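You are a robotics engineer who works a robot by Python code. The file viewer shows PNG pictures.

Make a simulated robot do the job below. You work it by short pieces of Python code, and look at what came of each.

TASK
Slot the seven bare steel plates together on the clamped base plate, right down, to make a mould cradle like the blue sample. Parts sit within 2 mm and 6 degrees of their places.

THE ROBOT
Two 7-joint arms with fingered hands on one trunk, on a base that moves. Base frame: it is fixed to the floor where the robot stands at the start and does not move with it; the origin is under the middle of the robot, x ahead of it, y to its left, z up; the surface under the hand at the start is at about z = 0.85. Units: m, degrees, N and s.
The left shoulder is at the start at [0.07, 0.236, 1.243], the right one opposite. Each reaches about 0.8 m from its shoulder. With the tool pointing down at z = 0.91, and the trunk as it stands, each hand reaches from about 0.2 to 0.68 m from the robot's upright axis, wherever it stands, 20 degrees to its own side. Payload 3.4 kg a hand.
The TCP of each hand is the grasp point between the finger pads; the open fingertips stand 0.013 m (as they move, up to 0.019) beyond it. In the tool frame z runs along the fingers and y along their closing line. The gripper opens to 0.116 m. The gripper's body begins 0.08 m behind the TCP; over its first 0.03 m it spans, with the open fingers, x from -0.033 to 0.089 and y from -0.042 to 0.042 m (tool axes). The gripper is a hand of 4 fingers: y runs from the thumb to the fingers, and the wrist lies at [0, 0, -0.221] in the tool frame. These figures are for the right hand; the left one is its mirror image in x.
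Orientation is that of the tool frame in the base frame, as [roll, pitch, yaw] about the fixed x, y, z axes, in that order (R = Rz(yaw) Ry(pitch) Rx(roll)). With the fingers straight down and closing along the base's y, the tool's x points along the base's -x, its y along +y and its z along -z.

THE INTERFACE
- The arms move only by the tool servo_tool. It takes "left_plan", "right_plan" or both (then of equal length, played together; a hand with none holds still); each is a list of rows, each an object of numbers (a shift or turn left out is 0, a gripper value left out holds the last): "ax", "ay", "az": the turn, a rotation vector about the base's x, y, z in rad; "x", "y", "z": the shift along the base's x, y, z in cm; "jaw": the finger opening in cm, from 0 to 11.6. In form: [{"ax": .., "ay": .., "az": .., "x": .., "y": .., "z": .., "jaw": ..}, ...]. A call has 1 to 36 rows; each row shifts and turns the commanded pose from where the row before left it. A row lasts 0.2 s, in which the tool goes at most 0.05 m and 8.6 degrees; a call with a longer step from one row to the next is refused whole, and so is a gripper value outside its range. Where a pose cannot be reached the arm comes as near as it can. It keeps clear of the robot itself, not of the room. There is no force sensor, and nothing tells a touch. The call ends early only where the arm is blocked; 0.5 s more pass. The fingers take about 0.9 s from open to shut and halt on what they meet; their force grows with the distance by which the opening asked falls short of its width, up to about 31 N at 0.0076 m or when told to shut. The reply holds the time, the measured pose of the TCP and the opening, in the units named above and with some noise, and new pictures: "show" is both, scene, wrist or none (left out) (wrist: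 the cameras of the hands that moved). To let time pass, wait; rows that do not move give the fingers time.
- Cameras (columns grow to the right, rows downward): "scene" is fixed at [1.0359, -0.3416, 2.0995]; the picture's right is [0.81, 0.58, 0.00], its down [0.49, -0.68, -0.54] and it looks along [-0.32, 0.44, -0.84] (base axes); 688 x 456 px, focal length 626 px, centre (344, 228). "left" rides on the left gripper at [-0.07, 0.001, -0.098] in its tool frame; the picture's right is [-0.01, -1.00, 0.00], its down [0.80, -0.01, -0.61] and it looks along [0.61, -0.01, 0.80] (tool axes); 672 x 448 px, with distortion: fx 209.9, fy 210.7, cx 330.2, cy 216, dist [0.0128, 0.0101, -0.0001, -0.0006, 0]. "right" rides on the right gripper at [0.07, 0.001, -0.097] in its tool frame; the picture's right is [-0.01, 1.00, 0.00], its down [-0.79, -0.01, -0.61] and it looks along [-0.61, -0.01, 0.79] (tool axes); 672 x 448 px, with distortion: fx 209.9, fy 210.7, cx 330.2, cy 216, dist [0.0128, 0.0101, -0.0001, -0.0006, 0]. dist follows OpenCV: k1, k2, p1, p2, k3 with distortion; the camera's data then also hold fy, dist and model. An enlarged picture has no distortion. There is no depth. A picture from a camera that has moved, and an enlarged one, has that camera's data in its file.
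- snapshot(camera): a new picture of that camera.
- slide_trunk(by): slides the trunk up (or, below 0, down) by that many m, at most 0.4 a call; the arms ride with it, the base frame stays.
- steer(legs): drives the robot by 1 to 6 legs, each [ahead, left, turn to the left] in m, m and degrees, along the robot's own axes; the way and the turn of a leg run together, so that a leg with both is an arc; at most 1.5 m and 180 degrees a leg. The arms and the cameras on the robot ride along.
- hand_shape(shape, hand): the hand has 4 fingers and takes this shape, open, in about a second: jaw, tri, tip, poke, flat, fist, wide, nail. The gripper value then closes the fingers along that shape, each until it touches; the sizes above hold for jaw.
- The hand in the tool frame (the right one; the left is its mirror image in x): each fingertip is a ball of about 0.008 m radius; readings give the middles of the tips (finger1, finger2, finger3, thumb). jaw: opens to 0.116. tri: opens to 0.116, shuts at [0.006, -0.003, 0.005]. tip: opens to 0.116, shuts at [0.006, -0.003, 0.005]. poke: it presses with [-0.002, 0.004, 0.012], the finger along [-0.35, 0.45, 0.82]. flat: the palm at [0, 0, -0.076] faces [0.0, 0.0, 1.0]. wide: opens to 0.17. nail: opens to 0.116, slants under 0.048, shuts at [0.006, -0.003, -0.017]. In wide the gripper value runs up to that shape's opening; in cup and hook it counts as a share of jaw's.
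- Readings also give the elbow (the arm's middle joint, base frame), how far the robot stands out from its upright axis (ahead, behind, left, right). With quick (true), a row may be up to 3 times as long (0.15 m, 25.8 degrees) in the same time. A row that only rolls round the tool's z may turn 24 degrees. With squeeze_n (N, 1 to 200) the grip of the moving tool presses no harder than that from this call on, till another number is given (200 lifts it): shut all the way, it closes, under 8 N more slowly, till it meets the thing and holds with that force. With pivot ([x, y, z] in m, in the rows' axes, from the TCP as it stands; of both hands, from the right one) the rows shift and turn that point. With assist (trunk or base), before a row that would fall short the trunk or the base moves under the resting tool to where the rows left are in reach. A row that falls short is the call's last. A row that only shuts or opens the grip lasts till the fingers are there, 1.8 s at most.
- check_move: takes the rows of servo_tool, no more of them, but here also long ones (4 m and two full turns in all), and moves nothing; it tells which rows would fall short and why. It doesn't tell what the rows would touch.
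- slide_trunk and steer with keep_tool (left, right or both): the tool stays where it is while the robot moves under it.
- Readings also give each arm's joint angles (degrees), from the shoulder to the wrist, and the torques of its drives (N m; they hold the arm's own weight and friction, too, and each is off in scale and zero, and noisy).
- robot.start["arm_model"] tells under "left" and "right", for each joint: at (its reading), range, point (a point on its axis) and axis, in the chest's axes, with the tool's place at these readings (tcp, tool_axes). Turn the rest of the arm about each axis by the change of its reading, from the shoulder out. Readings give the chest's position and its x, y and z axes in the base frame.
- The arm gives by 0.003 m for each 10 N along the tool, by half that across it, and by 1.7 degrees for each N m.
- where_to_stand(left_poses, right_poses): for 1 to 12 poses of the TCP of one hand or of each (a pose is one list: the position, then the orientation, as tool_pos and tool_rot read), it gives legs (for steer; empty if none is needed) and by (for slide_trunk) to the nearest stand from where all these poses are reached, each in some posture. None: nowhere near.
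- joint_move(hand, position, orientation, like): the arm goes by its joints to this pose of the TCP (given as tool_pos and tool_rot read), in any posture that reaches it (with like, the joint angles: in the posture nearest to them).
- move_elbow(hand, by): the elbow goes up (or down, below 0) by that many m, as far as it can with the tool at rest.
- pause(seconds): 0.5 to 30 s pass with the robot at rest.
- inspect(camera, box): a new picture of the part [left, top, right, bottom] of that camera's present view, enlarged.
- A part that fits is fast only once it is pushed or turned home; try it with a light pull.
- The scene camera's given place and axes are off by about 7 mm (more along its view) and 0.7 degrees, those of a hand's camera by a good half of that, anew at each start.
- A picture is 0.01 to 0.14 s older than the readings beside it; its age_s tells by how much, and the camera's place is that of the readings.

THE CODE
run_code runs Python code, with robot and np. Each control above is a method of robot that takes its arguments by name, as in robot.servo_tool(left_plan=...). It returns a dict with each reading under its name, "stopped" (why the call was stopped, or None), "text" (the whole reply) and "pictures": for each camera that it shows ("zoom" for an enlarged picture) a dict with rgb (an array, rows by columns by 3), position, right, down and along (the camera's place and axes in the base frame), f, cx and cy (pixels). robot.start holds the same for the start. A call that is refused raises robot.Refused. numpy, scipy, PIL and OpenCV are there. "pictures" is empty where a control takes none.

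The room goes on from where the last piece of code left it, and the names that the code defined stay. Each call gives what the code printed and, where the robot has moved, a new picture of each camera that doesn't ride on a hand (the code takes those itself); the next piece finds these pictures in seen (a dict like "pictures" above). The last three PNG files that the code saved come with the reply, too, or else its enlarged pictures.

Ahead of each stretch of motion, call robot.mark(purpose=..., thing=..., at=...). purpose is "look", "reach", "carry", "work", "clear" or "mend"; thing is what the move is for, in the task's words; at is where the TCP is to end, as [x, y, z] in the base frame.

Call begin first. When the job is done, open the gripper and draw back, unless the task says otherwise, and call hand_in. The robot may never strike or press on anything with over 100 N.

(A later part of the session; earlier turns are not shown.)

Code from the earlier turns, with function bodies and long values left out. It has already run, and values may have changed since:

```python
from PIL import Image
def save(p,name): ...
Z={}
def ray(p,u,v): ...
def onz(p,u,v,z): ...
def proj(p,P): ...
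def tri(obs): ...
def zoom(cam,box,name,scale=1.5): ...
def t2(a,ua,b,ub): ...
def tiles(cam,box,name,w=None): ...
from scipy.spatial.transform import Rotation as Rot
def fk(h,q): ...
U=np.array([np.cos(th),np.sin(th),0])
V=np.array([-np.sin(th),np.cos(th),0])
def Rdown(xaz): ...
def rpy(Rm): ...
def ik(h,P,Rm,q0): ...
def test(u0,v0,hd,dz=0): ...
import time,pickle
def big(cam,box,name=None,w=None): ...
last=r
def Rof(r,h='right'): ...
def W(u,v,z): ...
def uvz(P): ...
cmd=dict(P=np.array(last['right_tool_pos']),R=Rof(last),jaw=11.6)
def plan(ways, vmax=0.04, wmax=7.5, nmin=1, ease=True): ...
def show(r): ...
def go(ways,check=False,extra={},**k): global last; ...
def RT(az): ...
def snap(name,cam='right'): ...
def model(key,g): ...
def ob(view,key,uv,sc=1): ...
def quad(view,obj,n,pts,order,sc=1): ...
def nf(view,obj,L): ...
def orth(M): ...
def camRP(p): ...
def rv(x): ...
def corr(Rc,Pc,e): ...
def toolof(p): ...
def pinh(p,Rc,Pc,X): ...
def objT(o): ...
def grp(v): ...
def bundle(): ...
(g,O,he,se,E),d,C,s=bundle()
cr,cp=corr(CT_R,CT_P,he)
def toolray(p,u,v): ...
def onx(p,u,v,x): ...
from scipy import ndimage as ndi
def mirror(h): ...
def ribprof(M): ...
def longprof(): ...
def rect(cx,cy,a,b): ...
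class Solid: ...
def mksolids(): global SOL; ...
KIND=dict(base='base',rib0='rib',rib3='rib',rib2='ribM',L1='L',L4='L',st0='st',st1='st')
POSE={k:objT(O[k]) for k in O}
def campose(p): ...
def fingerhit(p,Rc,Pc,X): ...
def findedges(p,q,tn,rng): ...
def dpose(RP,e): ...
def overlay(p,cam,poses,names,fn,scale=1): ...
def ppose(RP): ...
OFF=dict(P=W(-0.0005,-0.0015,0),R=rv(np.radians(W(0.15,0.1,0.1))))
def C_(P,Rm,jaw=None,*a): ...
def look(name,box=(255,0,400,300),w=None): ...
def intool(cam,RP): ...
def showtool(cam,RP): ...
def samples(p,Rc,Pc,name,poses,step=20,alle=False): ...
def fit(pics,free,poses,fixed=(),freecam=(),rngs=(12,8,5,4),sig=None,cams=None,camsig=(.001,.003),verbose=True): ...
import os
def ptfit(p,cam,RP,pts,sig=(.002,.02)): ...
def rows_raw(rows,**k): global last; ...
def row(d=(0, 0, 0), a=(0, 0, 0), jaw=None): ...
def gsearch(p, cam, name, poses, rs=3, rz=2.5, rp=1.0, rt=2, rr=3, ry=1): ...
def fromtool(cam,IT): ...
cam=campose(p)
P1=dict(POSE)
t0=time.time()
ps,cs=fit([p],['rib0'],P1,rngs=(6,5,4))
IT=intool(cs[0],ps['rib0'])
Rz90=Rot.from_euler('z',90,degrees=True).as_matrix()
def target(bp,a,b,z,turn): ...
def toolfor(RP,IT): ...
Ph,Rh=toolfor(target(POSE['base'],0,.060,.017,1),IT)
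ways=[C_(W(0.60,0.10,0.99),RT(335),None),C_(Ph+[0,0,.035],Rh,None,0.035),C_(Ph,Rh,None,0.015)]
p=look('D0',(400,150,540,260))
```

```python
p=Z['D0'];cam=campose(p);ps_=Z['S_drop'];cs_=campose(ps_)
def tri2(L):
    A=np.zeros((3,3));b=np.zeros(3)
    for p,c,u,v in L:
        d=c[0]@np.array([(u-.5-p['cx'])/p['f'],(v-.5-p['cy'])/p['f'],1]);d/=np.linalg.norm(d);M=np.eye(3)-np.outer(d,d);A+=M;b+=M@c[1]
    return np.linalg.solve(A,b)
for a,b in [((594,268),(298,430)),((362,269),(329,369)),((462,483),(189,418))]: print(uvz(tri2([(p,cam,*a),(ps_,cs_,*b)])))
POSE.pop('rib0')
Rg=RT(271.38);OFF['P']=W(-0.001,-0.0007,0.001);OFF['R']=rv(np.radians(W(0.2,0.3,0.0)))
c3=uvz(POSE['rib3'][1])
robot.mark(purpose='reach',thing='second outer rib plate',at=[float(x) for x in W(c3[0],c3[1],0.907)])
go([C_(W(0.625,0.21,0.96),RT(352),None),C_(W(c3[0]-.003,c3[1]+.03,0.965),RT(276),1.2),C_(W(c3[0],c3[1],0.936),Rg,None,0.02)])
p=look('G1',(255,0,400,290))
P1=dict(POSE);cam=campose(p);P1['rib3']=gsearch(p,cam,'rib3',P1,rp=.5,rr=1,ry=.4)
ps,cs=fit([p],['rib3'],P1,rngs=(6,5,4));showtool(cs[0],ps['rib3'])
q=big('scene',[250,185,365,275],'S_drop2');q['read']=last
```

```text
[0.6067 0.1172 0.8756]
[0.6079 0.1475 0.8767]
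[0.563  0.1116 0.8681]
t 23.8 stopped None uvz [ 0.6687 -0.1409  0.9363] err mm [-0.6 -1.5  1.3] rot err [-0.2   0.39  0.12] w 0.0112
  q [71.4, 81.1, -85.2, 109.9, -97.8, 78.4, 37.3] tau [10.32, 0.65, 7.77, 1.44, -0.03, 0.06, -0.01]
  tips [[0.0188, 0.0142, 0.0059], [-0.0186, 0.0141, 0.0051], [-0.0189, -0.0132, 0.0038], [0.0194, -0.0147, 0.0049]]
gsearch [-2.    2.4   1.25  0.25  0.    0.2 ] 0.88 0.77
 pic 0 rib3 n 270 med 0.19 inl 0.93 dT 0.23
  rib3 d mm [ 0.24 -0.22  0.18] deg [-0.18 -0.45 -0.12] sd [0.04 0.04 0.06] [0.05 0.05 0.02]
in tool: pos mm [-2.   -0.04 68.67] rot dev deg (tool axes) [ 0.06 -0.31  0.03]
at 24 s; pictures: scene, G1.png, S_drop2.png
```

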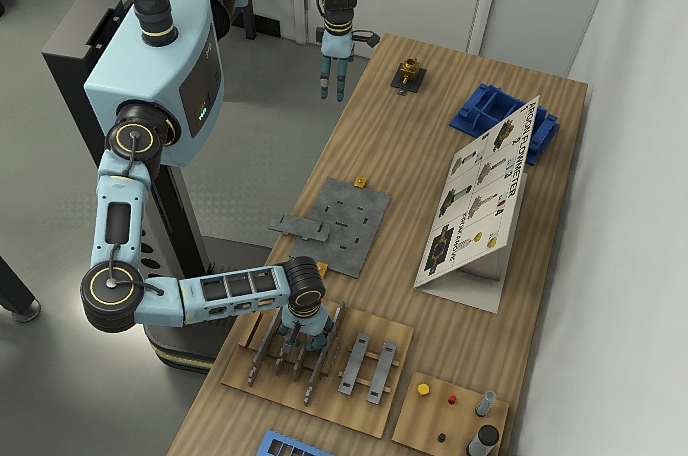

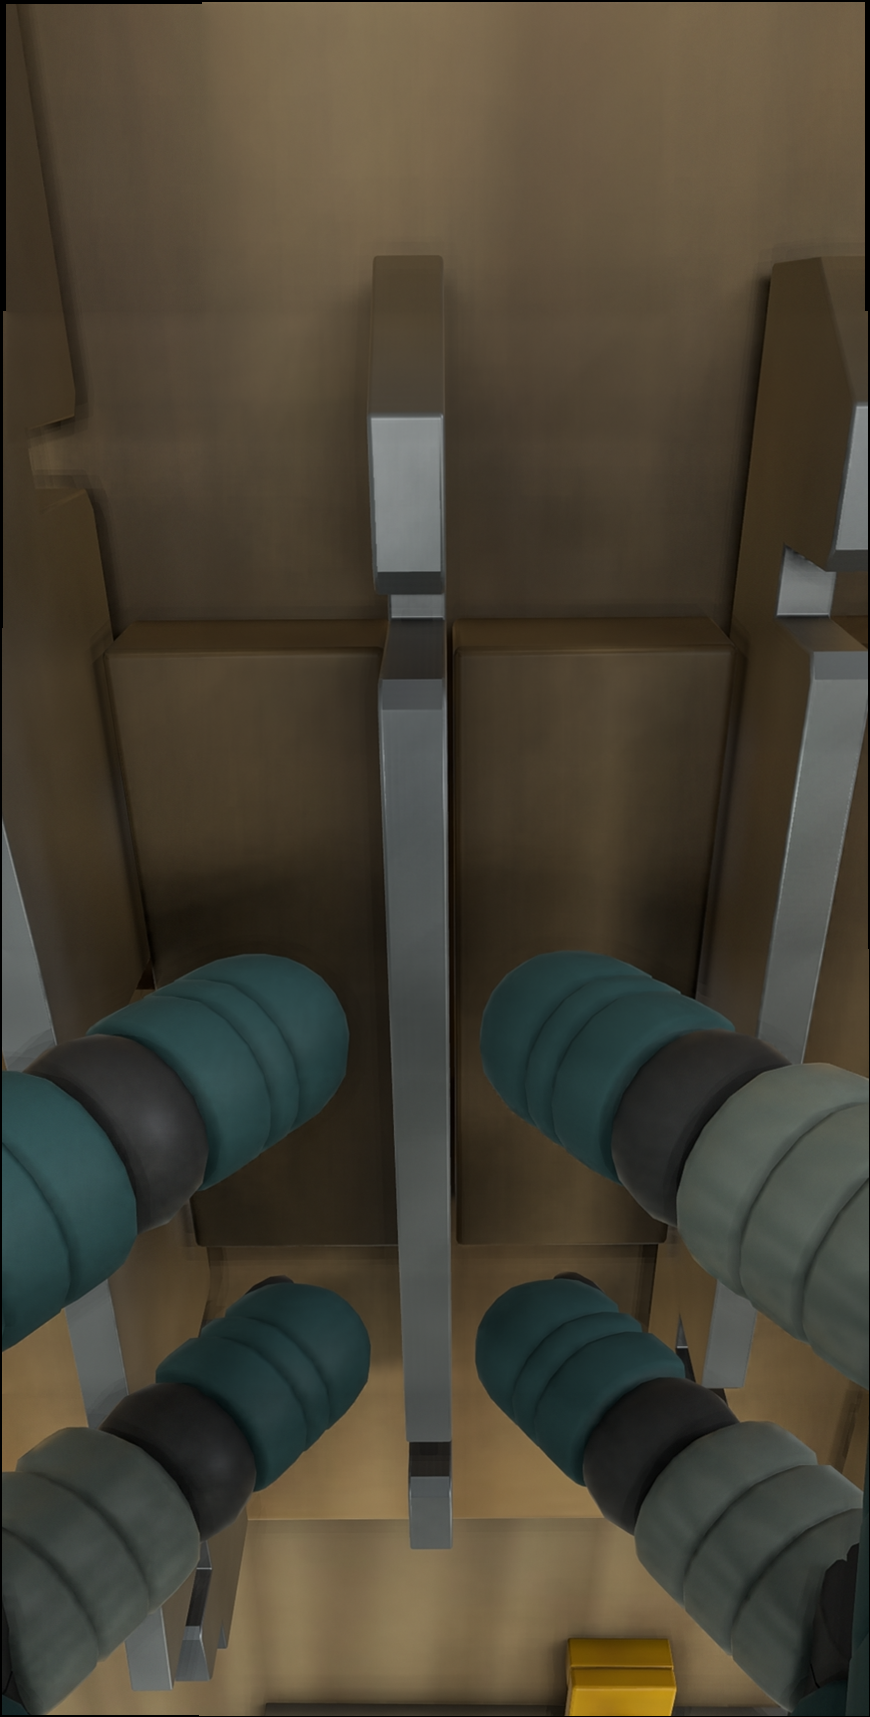

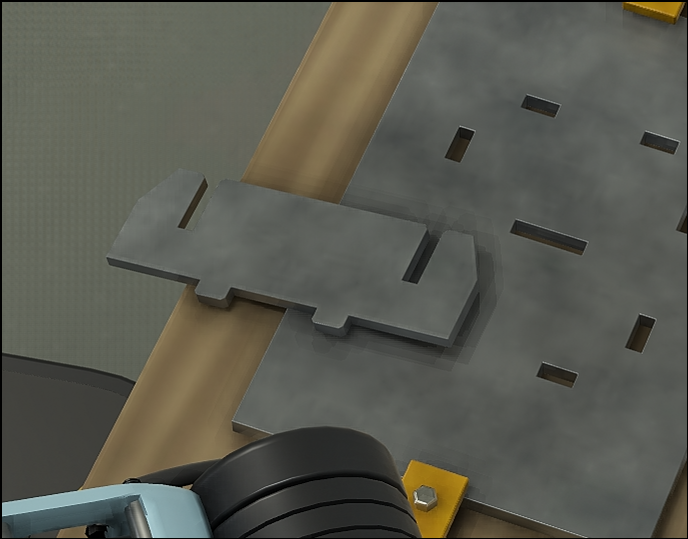

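```python
ITg=intool(cs[0],ps['rib3'])
rows_raw([row((0,1.5,-8)),row((0,0.5,-12)),row((0,0,-7)),row((0,0,-2)),row(),dict(jaw=0)])
def meas(name,part,IT,box=(275,0,385,290),search=True,**k):
    p=look(name,box);cam=campose(p);P1=dict(POSE);P1[part]=fromtool(cam,IT)
    if search: P1[part]=gsearch(p,cam,part,P1,**k)
    ps,cs=fit([p],[part],P1,rngs=(6,5,4));showtool(cs[0],ps[part]);return intool(cs[0],ps[part])
IT=meas('G1a','rib3',(ITg[0],np.array([0,0,.039])))
robot.mark(purpose='carry',thing='second outer rib plate',at=[float(x) for x in W(0.6224,0.2487,0.898)])
rows_raw([row((0,0,2.5)),row((0,0,2.5))])
IT=meas('G1b','rib3',IT)
last=robot.pause(seconds=3);show(last)
IT=meas('G1c','rib3',IT)
```

```text
t 26.4 stopped None uvz [ 0.6669 -0.138   0.9062] err mm [-2.4 -0.6  0.2] rot err [-0.2   0.39  0.12] w 0.0027
  q [68.4, 79.3, -86.8, 108.1, -100.0, 74.3, 37.9] tau [11.86, 1.76, 8.31, 1.22, -0.04, 0.02, 0.0]
  tips [[0.0188, 0.008, 0.0042], [-0.0193, 0.0071, 0.0052], [-0.0186, -0.008, 0.0033], [0.0185, -0.0069, 0.0038]]
gsearch [ 0.1 -0.8  0.   0.   0.  -0. ] 0.82 0.74
 pic 0 rib3 n 283 med 0.18 inl 0.92 dT 0.21
  rib3 d mm [ 0.01 -0.01  0.18] deg [ 0.01 -0.02 -0.15] sd [0.04 0.03 0.04] [0.04 0.05 0.02]
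in tool: pos mm [ 0.82 -0.11 38.82] rot dev deg (tool axes) [ 0.08 -0.32  0.17]
t 27.4 stopped None uvz [ 0.6692 -0.1383  0.9125] err mm [-0.  -0.8  1.5] rot err [-0.21  0.49  0.12] w 0.0027
  q [68.8, 79.5, -86.4, 108.3, -99.6, 75.2, 37.7] tau [12.11, 1.87, 9.16, 1.73, -0.17, -0.12, 0.08]
  tips [[0.0188, 0.008, 0.0042], [-0.0202, 0.0072, 0.0037], [-0.0186, -0.008, 0.0033], [0.0185, -0.0069, 0.0038]]
gsearch [ 0.1  0.   0.   0.   0.  -0. ] 0.81 0.77
 pic 0 rib3 n 282 med 0.18 inl 0.94 dT 0.21
  rib3 d mm [ 0.06 -0.06 -0.03] deg [-0.08 -0.11  0.11] sd [0.04 0.03 0.04] [0.04 0.05 0.02]
in tool: pos mm [ 0.88 -0.27 38.86] rot dev deg (tool axes) [ 0.19 -0.24  0.07]
t 30.4 stopped None uvz [ 0.669  -0.1382  0.9126] err mm [-0.2 -0.8  1.6] rot err [-0.2   0.39  0.12] w 0.0027
  q [68.8, 79.5, -86.4, 108.4, -99.6, 75.1, 37.8] tau [12.06, 1.64, 8.97, 0.92, -0.01, -0.12, 0.01]
  tips [[0.0193, 0.0067, 0.0039], [-0.019, 0.0074, 0.0039], [-0.0186, -0.008, 0.0033], [0.0185, -0.0069, 0.0038]]
gsearch [-0.05  0.    0.    0.    0.   -0.  ] 0.84 0.8
 pic 0 rib3 n 284 med 0.2 inl 0.94 dT 0.21
  rib3 d mm [ 0.06  0.03 -0.01] deg [ 0.04 -0.03  0.02] sd [0.04 0.03 0.04] [0.04 0.05 0.02]
in tool: pos mm [ 0.85 -0.28 38.86] rot dev deg (tool axes) [ 0.22 -0.28  0.04]
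at 30 s; pictures: scene, G1a.png, G1b.png, G1c.png
```

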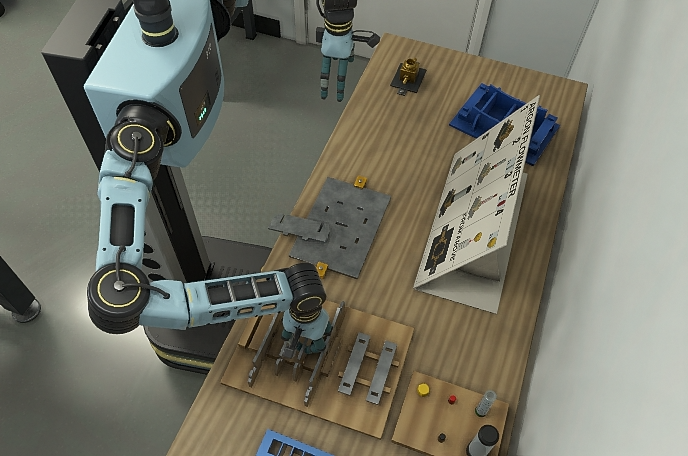

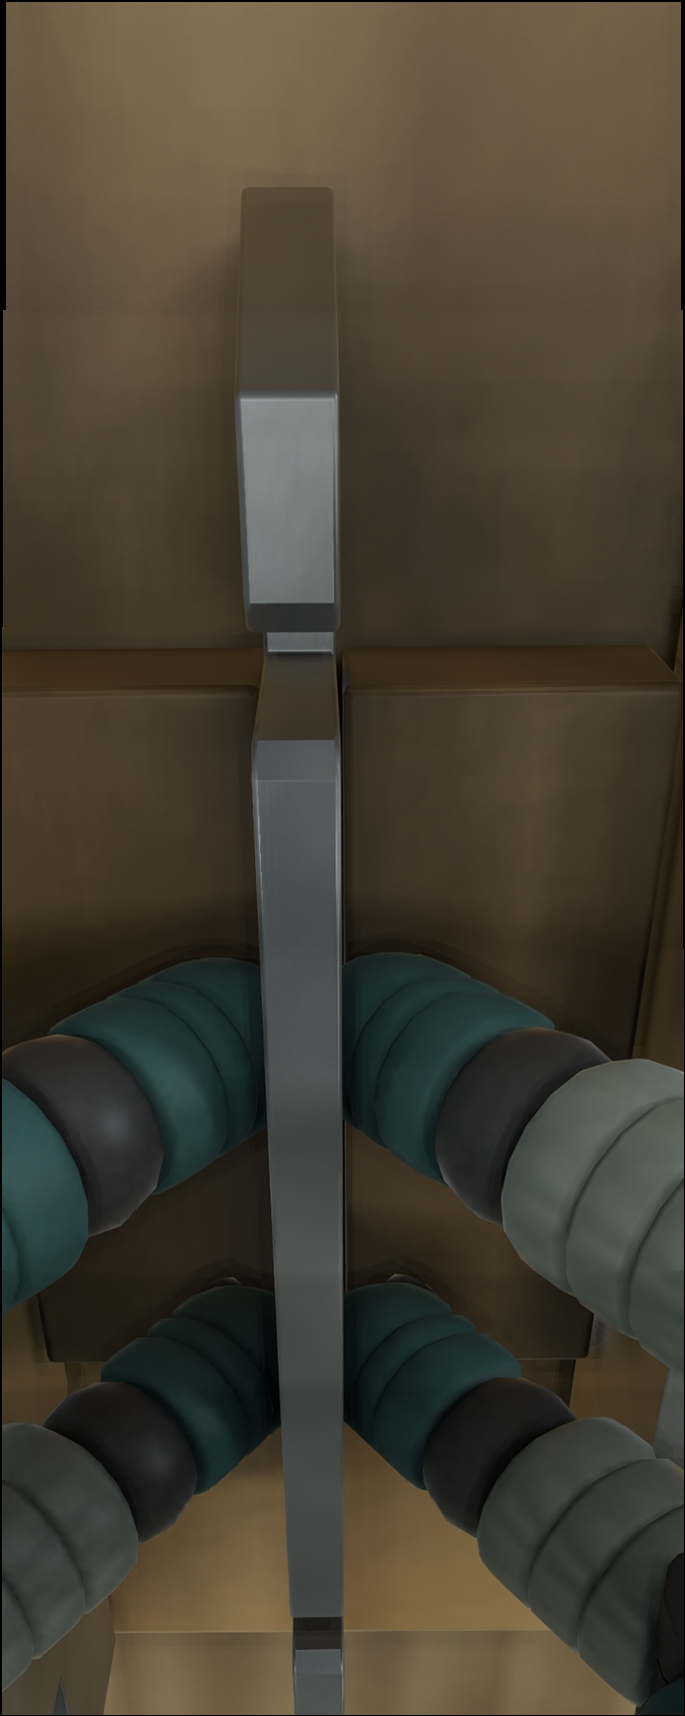

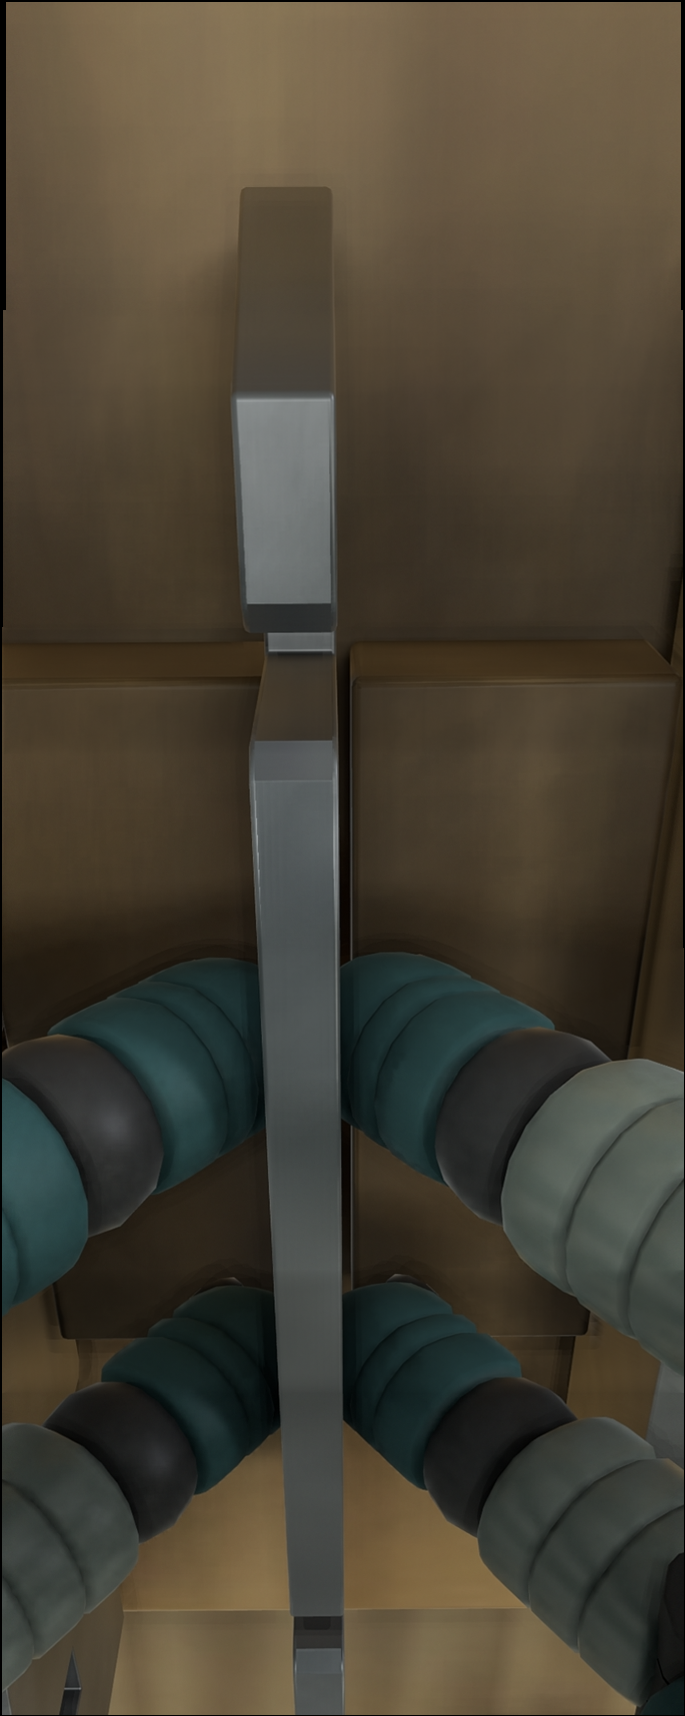

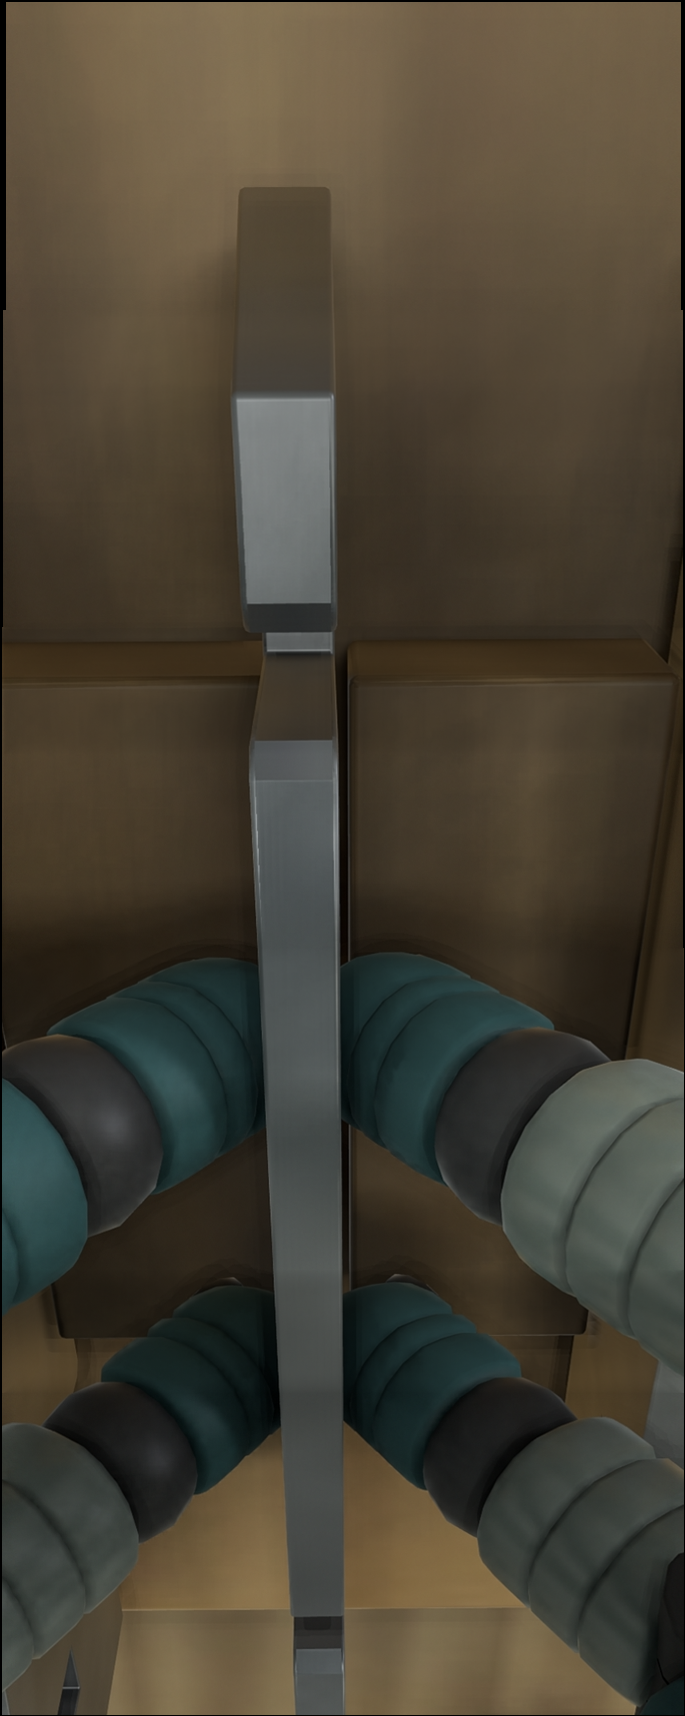

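```python
Ph,Rh=toolfor(target(POSE['base'],0,.060,.017,1),IT);print(uvz(Ph))
OFF['P']=W(-0.0013,-0.001,0.001);OFF['R']=rv(np.radians(W(-0.2,0.1,0.1)))
P=cmd['P'];R_=cmd['R'];dv=POSE['rib3'][0][:,1].copy();dv[2]=0
ways=[(P+[0,0,0.02],R_,None,0.012),(P+[0,0,0.034]+dv*.015,R_,None,0.016),(P+[0,0,0.036]+dv*.19,R_,None,0.024)]
go(ways,wmax=5)
print(last['right_gripper_width'])
if last['right_gripper_width']>0.0015:
    go([C_(W(0.645,0.17,0.945),RT(325),None,0.022),C_(Ph+[0,0,.012],Rh,None,0.02),C_(Ph,Rh,None,0.008)],wmax=5)
snap('r4');
```

```text
[0.6214 0.2485 0.9126]
t 33.8 stopped None uvz [0.6633 0.051  0.9487] err mm [-1.3 -1.5  1.7] rot err [-0.2   0.39  0.12] w 0.003
  q [77.5, 52.5, -88.2, 111.2, -100.3, 85.6, 66.8] tau [15.0, -0.27, 8.75, 1.63, -0.06, 0.02, 0.01]
  tips [[0.0193, 0.0067, 0.0039], [-0.019, 0.0074, 0.0039], [-0.0186, -0.008, 0.0033], [0.0188, -0.0079, 0.004]]
0.003
t 39.0 stopped None uvz [0.6209 0.2489 0.9135] err mm [-1.8 -0.5  1.9] rot err [-0.07  0.07 -0.27] w 0.0028
  q [77.2, 15.0, -94.4, 91.8, -103.2, 82.9, -2.3] tau [18.15, -1.75, 8.73, 1.79, -0.08, 0.09, -0.05]
  tips [[0.0193, 0.0067, 0.0039], [-0.019, 0.0074, 0.0039], [-0.0186, -0.008, 0.0033], [0.0188, -0.0079, 0.004]]
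at 39 s; pictures: scene, r4.png
```

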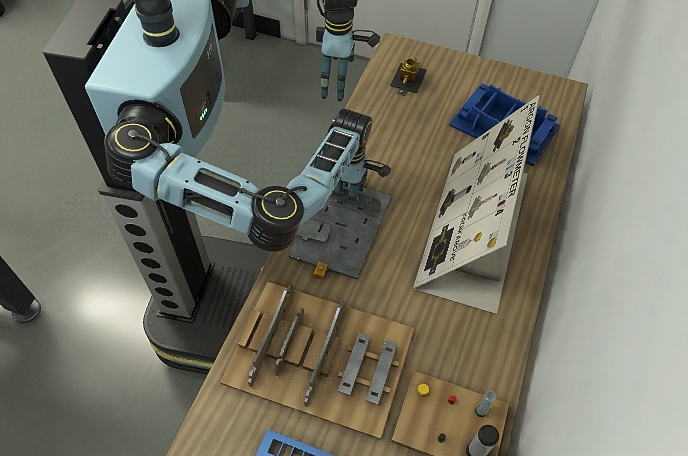

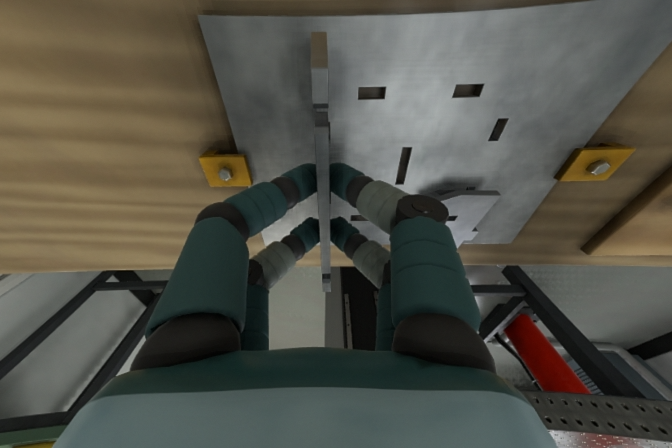

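```python
def small(name,fn=None,s=0.6):
    im=Image.open((fn or name)+'.png');im.resize((int(im.width*s),int(im.height*s)),Image.LANCZOS).save((fn or name)+'.png')
def rel(ps,part,tg,ref='base'):
    # error of the part against its place, in base-plate axes (mm, deg)
    Rt_,Pt_=target(ps[ref],*tg);Rb=ps[ref][0]
    dP=Rb.T@(ps[part][1]-Pt_)*1000;dR=Rb.T@Rot.from_matrix(ps[part][0]@Rt_.T).as_rotvec(degrees=True)
    print('REL',part,'pos',dP.round(2),'rot',dR.round(2));return dP,dR
# the fallen rib, from its three measured corners and an edge fit
Rf=np.stack([np.array([0,0,1.]),U,V],1)   # x: thickness up, y: length along u, z: plate's up along v
Rf=np.stack([np.cross(U,V),U,V],1);Rf=rv(-V*np.radians(9.5))@Rf
POSE['rib0']=(Rf,W(0.6067,0.1172,0.8756)-Rf@np.array([.003,.076,0]))
q=Z['S_drop2'];ps,cs=fit([q,Z['D0']],['rib0'],{k:POSE[k] for k in('base','rib0')},rngs=(20,12,6,4));POSE['rib0']=ps['rib0'];print(uvz(ps['rib0'][1]),[uvz(ps['rib0'][0][:,i]) for i in range(3)])
p=look('H1',(195,0,520,295));cam=campose(p);P1=dict(POSE);P1['rib3']=fromtool(cam,IT)
ps,cs=fit([p],['base'],P1,rngs=(30,16,8,4))
ps['rib3']=gsearch(p,cam,'rib3',ps,rs=1,rz=1,rp=.5,rt=1,rr=1.5,ry=.6)
ps,cs=fit([p],['base','rib3'],ps,rngs=(6,5,4));showtool(cam,ps['rib3']);rel(ps,'rib3',(0,.060,0,1))
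overlay(p,cam,ps,['base','rib3'],'ov');os.remove('H1.png');small('ov',s=0.7)
q=big('scene',[305,165,400,240],'S_h1');q['read']=last
```

```text
pic 0 rib0 n 66 med 0.18 inl 1.0 dT -0.01
 pic 1 rib0 n 33 med 0.09 inl 0.97 dT 0.07
  rib0 d mm [ 0.08  1.69 -0.16] deg [ 0.16 -0.46 -1.19] sd [0.08 0.1  0.18] [0.25 0.11 0.12]
[0.5323 0.1189 0.8599] [array([-0.173 ,  0.0007,  0.9849]), array([ 0.9847, -0.0209,  0.173 ]), array([0.0207, 0.9998, 0.0029])]
 pic 0 base n 236 med 0.89 inl 0.64 dT 0.0
  base d mm [-0.32 -0.23 -0.83] deg [ 0.08 -0.17 -0.1 ] sd [0.02 0.04 0.04] [0.04 0.06 0.01]
gsearch [-0.1 -0.   0.   0.   0.   0.2] 0.79 0.71
 pic 0 base n 242 med 0.86 inl 0.66 dT 0.19
 pic 0 rib3 n 294 med 0.42 inl 0.97 dT 0.19
  base d mm [ 0.    0.01 -0.  ] deg [-0.01 -0.   -0.  ] sd [0.02 0.03 0.04] [0.03 0.06 0.01]
  rib3 d mm [-0.03  0.34 -0.11] deg [0.3  0.13 0.05] sd [0.04 0.04 0.05] [0.06 0.05 0.02]
in tool: pos mm [ 0.81 -0.52 38.97] rot dev deg (tool axes) [ 0.52 -0.41 -0.21]
REL rib3 pos [ 0.42  0.51 15.83] rot [0.36 0.26 0.06]
at 39 s; pictures: ov.png, S_h1.png
```

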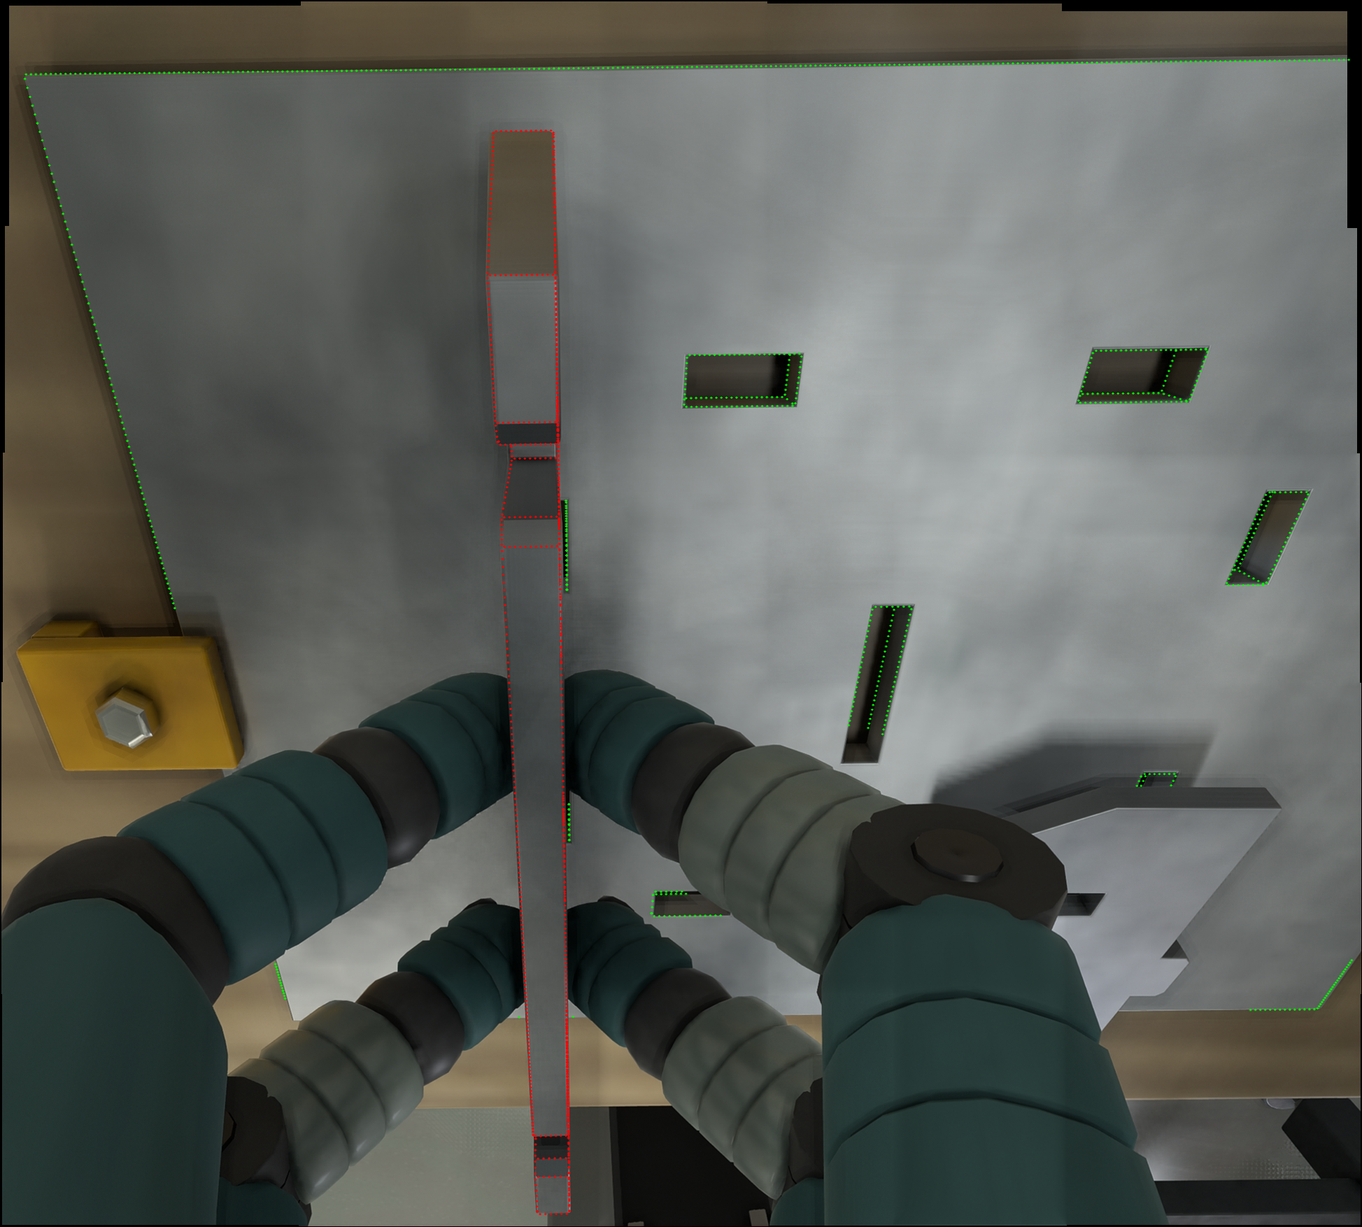

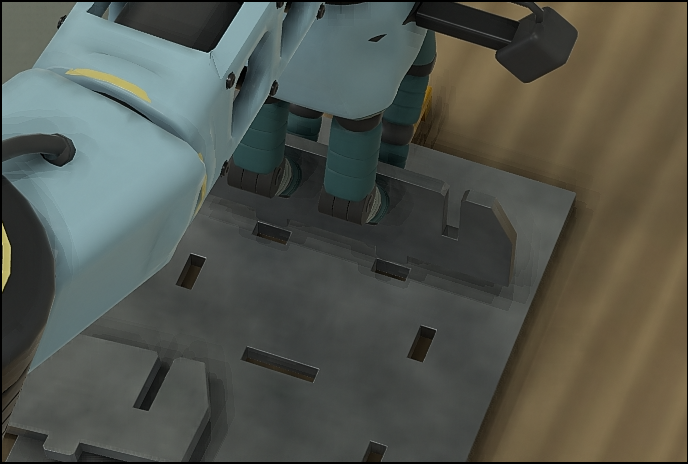

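```python
g.update(su=.050,lv=.030,ru=.026,rv=.060,A=.0849,B=.1249,w=.0069,ll=.0169,rl=.0149,ml=.0309)
T_=0.0055;mksolids()
def cmove(IT,d,a=(0,0,0),n=2,jaw=None,zs=None):
    # move the held part by d (mm) and turn it by a (deg) about its own origin; sideways part first
    arm=cmd['R']@IT[1];Rd=rv(np.radians(W(*a)));dl=W(d[0],d[1],0)*1e-3+arm-Rd@arm
    zs=zs or [d[2]/n]*n;rows=[]
    for i,z in enumerate(zs):
        rows.append(row(uvz(dl)*1e3*(i==0)+np.array([0,0,z]),np.array(a)*(i==0),jaw))
    return rows_raw(rows)
def mrel(name,part,tg,IT,box=(195,0,520,295),ov=False,refs=(),**k):
    p=look(name,box);os.remove(name+'.png');cam=campose(p);P1=dict(POSE);P1[part]=fromtool(cam,IT)
    ps,cs=fit([p],['base'],P1,rngs=(30,16,8,4),verbose=False)
    kk=dict(rs=1,rz=1.5,rp=.5,rt=1,rr=1.5,ry=.6);kk.update(k)
    ps[part]=gsearch(p,cam,part,ps,**kk)
    ps,cs=fit([p],['base',part],ps,rngs=(6,5,4));showtool(cam,ps[part]);dP,dR=rel(ps,part,tg)
    if ov: overlay(p,cam,ps,['base',part]+list(refs),'ov');small('ov',s=0.6)
    p['ps']=ps
    return intool(cam,ps[part]),dP,dR
IT=intool(cam,ps['rib3'])
cmove(IT,(-0.42,-0.51,-7.0),(-0.3,-0.25,-0.06),n=2)
IT,dP,dR=mrel('H1b','rib3',(0,.060,0,1),IT)
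Image.fromarray(Z['H1b']['rgb'][500:1300,550:1000]).save('crop.png')
zoom('scene',[325,185,385,225],'s_h',1.5);
```

```text
t 39.9 stopped None uvz [0.6214 0.2469 0.9059] err mm [-0.7 -2.2  1.3] rot err [-0.37  0.22 -0.21] w 0.0028
  q [76.7, 14.6, -95.1, 91.2, -103.8, 82.6, -2.3] tau [16.88, -1.74, 8.62, 1.48, -0.09, 0.03, 0.05]
  tips [[0.0193, 0.0067, 0.0039], [-0.019, 0.0074, 0.0039], [-0.0186, -0.008, 0.0033], [0.0188, -0.0079, 0.004]]
gsearch [ 0.05 -0.    0.25 -0.25  0.   -0.2 ] 0.81 0.74
 pic 0 base n 232 med 0.85 inl 0.67 dT 0.19
 pic 0 rib3 n 298 med 0.42 inl 0.96 dT 0.19
  base d mm [ 0. -0.  0.] deg [ 0.  0. -0.] sd [0.02 0.03 0.03] [0.03 0.05 0.01]
  rib3 d mm [-0.17 -0.06 -0.24] deg [-0.01  0.24  0.21] sd [0.04 0.04 0.05] [0.06 0.05 0.02]
in tool: pos mm [ 0.82 -0.51 38.96] rot dev deg (tool axes) [ 0.51 -0.4  -0.21]
REL rib3 pos [ 0.13 -0.81  8.73] rot [-0.31  0.07  0.06]
at 40 s; pictures: scene, crop.png, s_h.png
```

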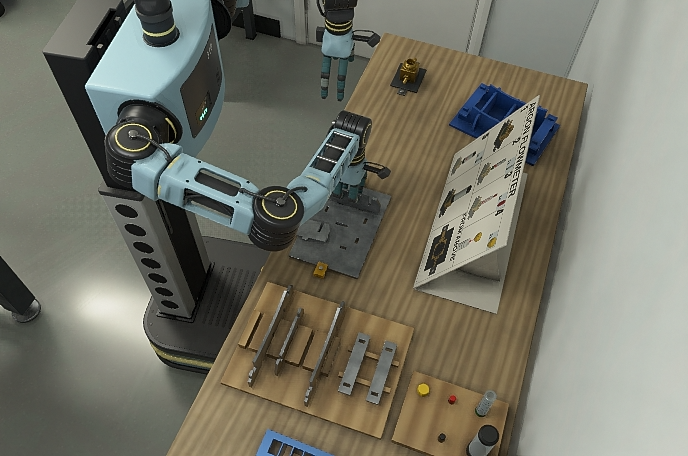

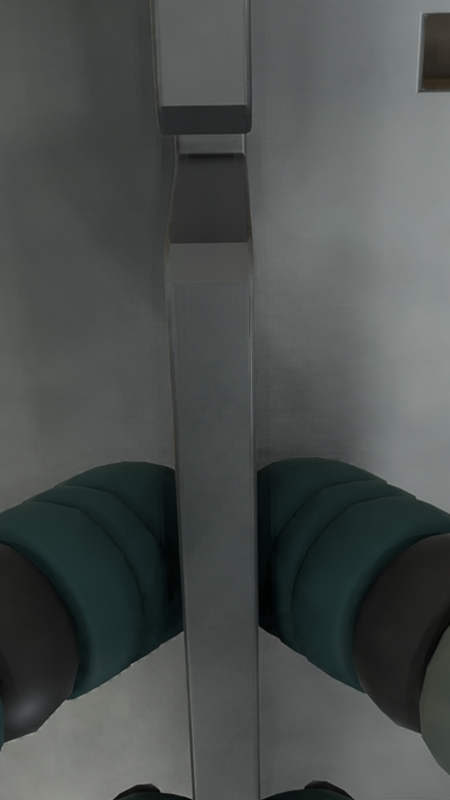

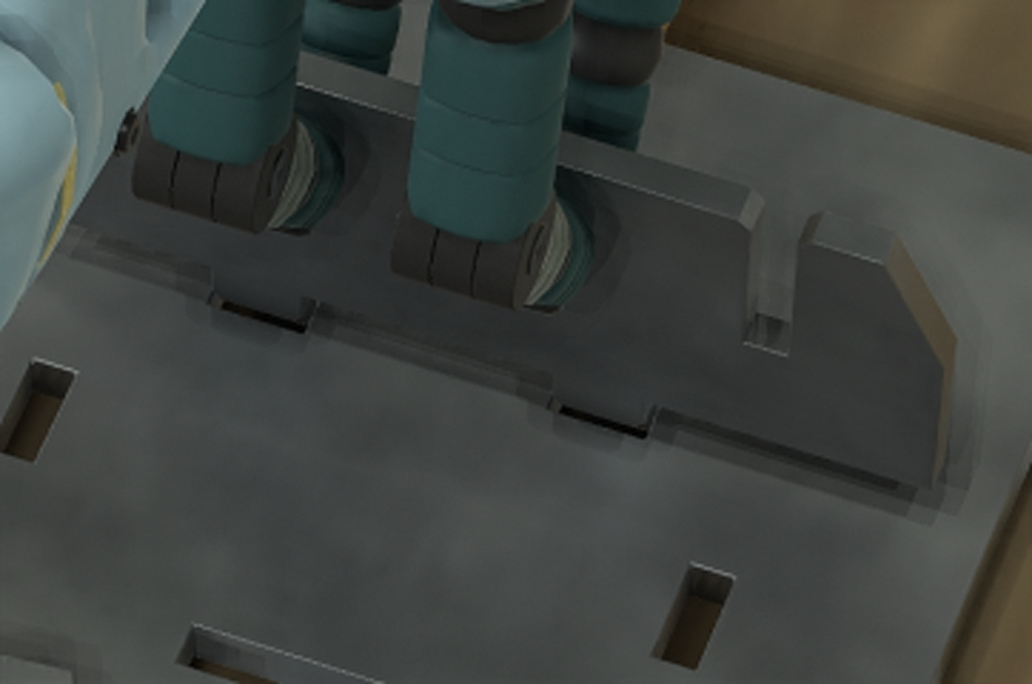

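```python
cmove(IT,(-0.1,0.7,0),(0,0,0),zs=[0,-1.2,-1.8])
IT,dP,dR=mrel('H1c','rib3',(0,.060,0,1),IT)
zoom('scene',[325,185,385,225],'s_h',1.5);
```

```text
t 40.9 stopped None uvz [0.6202 0.2493 0.9035] err mm [-1.8 -0.5  1.9] rot err [-0.37  0.22 -0.21] w 0.0028
  q [76.5, 14.4, -95.2, 91.0, -104.0, 82.4, -2.2] tau [16.93, -1.86, 9.07, 1.47, -0.04, -0.17, -0.1]
  tips [[0.0193, 0.0067, 0.0039], [-0.019, 0.0074, 0.0039], [-0.0186, -0.008, 0.0033], [0.0188, -0.0079, 0.004]]
gsearch [-0.1 -0.   0.   0.   0.   0. ] 0.79 0.72
 pic 0 base n 229 med 0.84 inl 0.68 dT 0.19
 pic 0 rib3 n 297 med 0.41 inl 0.96 dT 0.19
  base d mm [-0. -0.  0.] deg [ 0. -0. -0.] sd [0.02 0.03 0.03] [0.03 0.04 0.01]
  rib3 d mm [-0.03  0.15 -0.01] deg [0.05 0.03 0.02] sd [0.04 0.04 0.05] [0.06 0.05 0.02]
in tool: pos mm [ 0.79 -0.56 38.97] rot dev deg (tool axes) [ 0.56 -0.43 -0.23]
REL rib3 pos [-0.57  0.08  6.52] rot [-0.27  0.08  0.08]
at 41 s; pictures: scene, s_h.png
```

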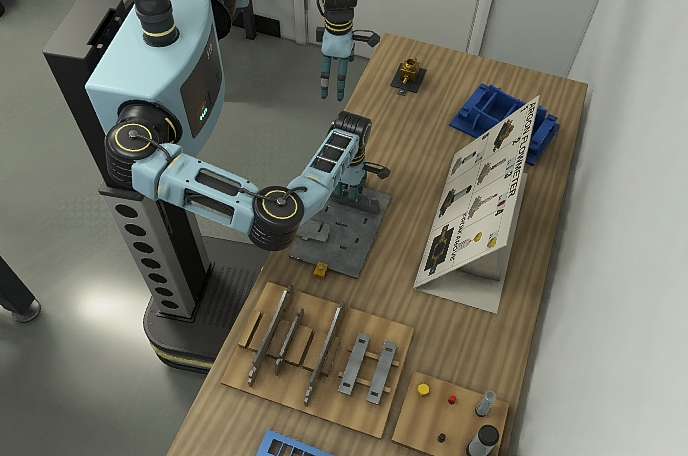

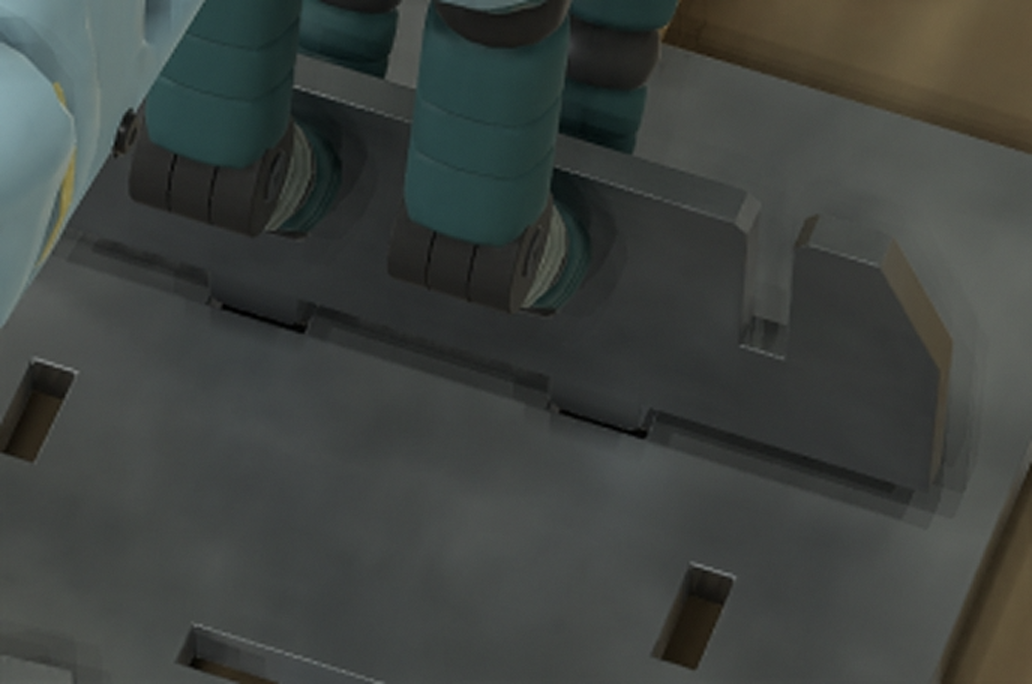

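```python
robot.mark(purpose='work',thing='second outer rib plate',at=[float(x) for x in W(0.621,0.249,0.896)])
cmove(IT,(0.4,0,0),(0,0,0),zs=[-2,-2.5,-2.5,-1.5])
IT,dP,dR=mrel('H1d','rib3',(0,.060,0,1),IT,rz=3)
zoom('scene',[325,185,385,225],'s_h',1.5);
```

```text
t 41.9 stopped None uvz [0.6207 0.2497 0.897 ] err mm [-1.7 -0.1  3.9] rot err [-0.37  0.12 -0.22] w 0.003
  q [75.9, 14.1, -95.6, 90.1, -104.5, 81.8, -2.5] tau [14.69, -2.4, 7.1, 2.26, 0.28, -0.25, -0.06]
  tips [[0.0193, 0.0067, 0.0039], [-0.019, 0.0074, 0.0039], [-0.0186, -0.008, 0.0033], [0.0188, -0.0079, 0.004]]
gsearch [ 0.2  -0.    0.25  0.    0.   -0.2 ] 0.79 0.7
 pic 0 base n 237 med 0.9 inl 0.64 dT 0.2
 pic 0 rib3 n 298 med 0.3 inl 0.96 dT 0.2
  base d mm [ 0.    0.02 -0.01] deg [-0.02 -0.   -0.  ] sd [0.02 0.03 0.03] [0.03 0.04 0.01]
  rib3 d mm [-0.   -0.07 -0.13] deg [0.   0.04 0.26] sd [0.04 0.04 0.05] [0.05 0.05 0.02]
in tool: pos mm [ 0.79 -0.69 38.85] rot dev deg (tool axes) [ 0.56 -0.47 -0.3 ]
REL rib3 pos [0.39 0.3  0.33] rot [-0.28  0.13  0.17]
at 42 s; pictures: scene, s_h.png
```

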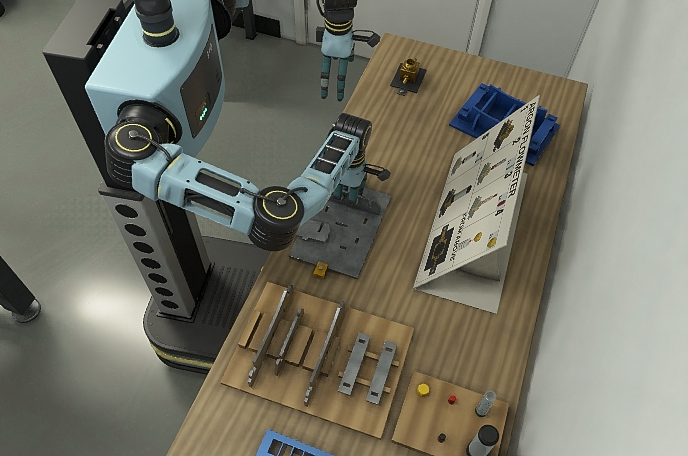

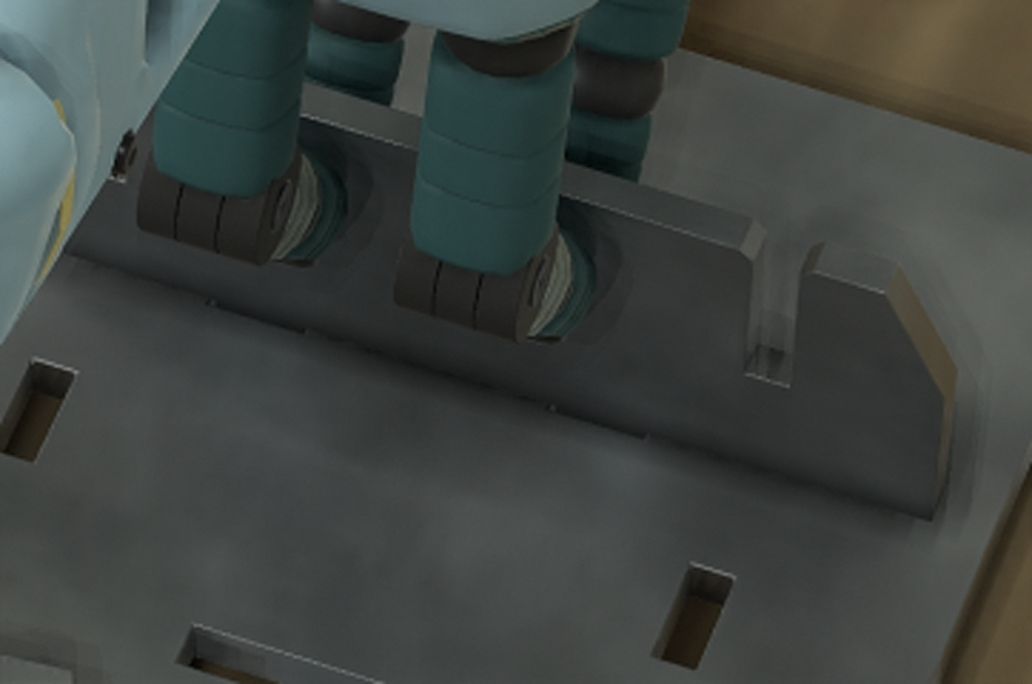

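```python
POSE['rib3']=target(POSE['base'],0.0003,.0602,0,1)
def longrow(P0,R0,P1,R1,jaw=None):
    d=(P1-P0)*100;a=Rot.from_matrix(R1@R0.T).as_rotvec();w=dict(x=float(d[0]),y=float(d[1]),z=float(d[2]),ax=float(a[0]),ay=float(a[1]),az=float(a[2]))
    if jaw is not None: w['jaw']=jaw
    return w
R0_,P0_=POSE['rib0']
# edge grip: tool x along the rib's length, tool z into its face
Rt=np.stack([R0_[:,1],np.cross(-R0_[:,0],R0_[:,1]),-R0_[:,0]],1);Rt=rv(R0_[:,2]*np.radians(2.5))@Rt
Xin=P0_+R0_@np.array([0,.0255,.0235]);Xin[2]=POSE['base'][1][2]+.008     # middle between the inner pair of tips
Pe=Xin-Rt@np.array([-.019,0,.0045]);Re=Rt;print(uvz(Pe),[uvz(Re[:,i]) for i in range(3)])
ITe=(Re.T@R0_,Re.T@(P0_-Pe))
def present(phi,pos):
    f=np.radians(phi);up=V*np.cos(f)+np.array([0,0,np.sin(f)]);Rp=np.stack([np.cross(U,up),U,up],1);return Rp,np.array(pos)
PL=np.array(last['left_tool_pos']);RL=Rof(last,'left')
for phi in (70,):
  for d in (-.020,-.026):
    RP=present(phi,W(0.61,0.16,0.955));Pp,Rp=toolfor(RP,ITe)
    Rl=np.stack([-RP[0][:,1],np.cross(-RP[0][:,2],-RP[0][:,1]),-RP[0][:,2]],1);Pl=RP[1]+RP[0]@np.array([0,d,.039])
    up=np.array([0,0,.05]);zero=dict(x=0.0)
    rr=[longrow(cmd['P'],cmd['R'],cmd['P']+up,cmd['R'],1.5),longrow(cmd['P']+up,cmd['R'],Pe,Re,6.8),longrow(Pe,Re,Pe+up,Re,5.0),longrow(Pe+up,Re,Pp,Rp),zero,zero]
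    ll=[zero]*4+[longrow(PL,RL,Pl+RP[0][:,2]*.06,Rl,1.6),longrow(Pl+RP[0][:,2]*.06,Rl,Pl,Rl)]
    print(phi,d,uvz(Pp),uvz(Pl),robot.check_move(right_plan=rr,left_plan=ll)['text'])
```

```text
[0.5762 0.1415 0.8717] [array([ 0.9913, -0.0209,  0.1299]), array([-0.0207, -0.9998, -0.0029]), array([ 0.1299,  0.0002, -0.9915])]
70 -0.02 [0.6547 0.1643 0.9785] [0.59   0.1733 0.9916] every row is in reach
left fingertips at the last pose, as now bent (base frame): [[0.524, 0.387, 0.966], [0.488, 0.377, 0.965], [0.521, 0.257, 1.011], [0.558, 0.267, 1.011]]
right fingertips at the last pose, as now bent (base frame): [[0.604, 0.339, 0.972], [0.568, 0.327, 0.972], [0.566, 0.332, 0.986], [0.602, 0.344, 0.986]]
70 -0.026 [0.6547 0.1643 0.9785] [0.584  0.1733 0.9916] every row is in reach
left fingertips at the last pose, as now bent (base frame): [[0.519, 0.385, 0.966], [0.482, 0.375, 0.965], [0.515, 0.255, 1.011], [0.552, 0.266, 1.011]]
right fingertips at the last pose, as now bent (base frame): [[0.604, 0.339, 0.972], [0.568, 0.327, 0.972], [0.566, 0.332, 0.986], [0.602, 0.344, 0.986]]
at 42 s; pictures: scene
```

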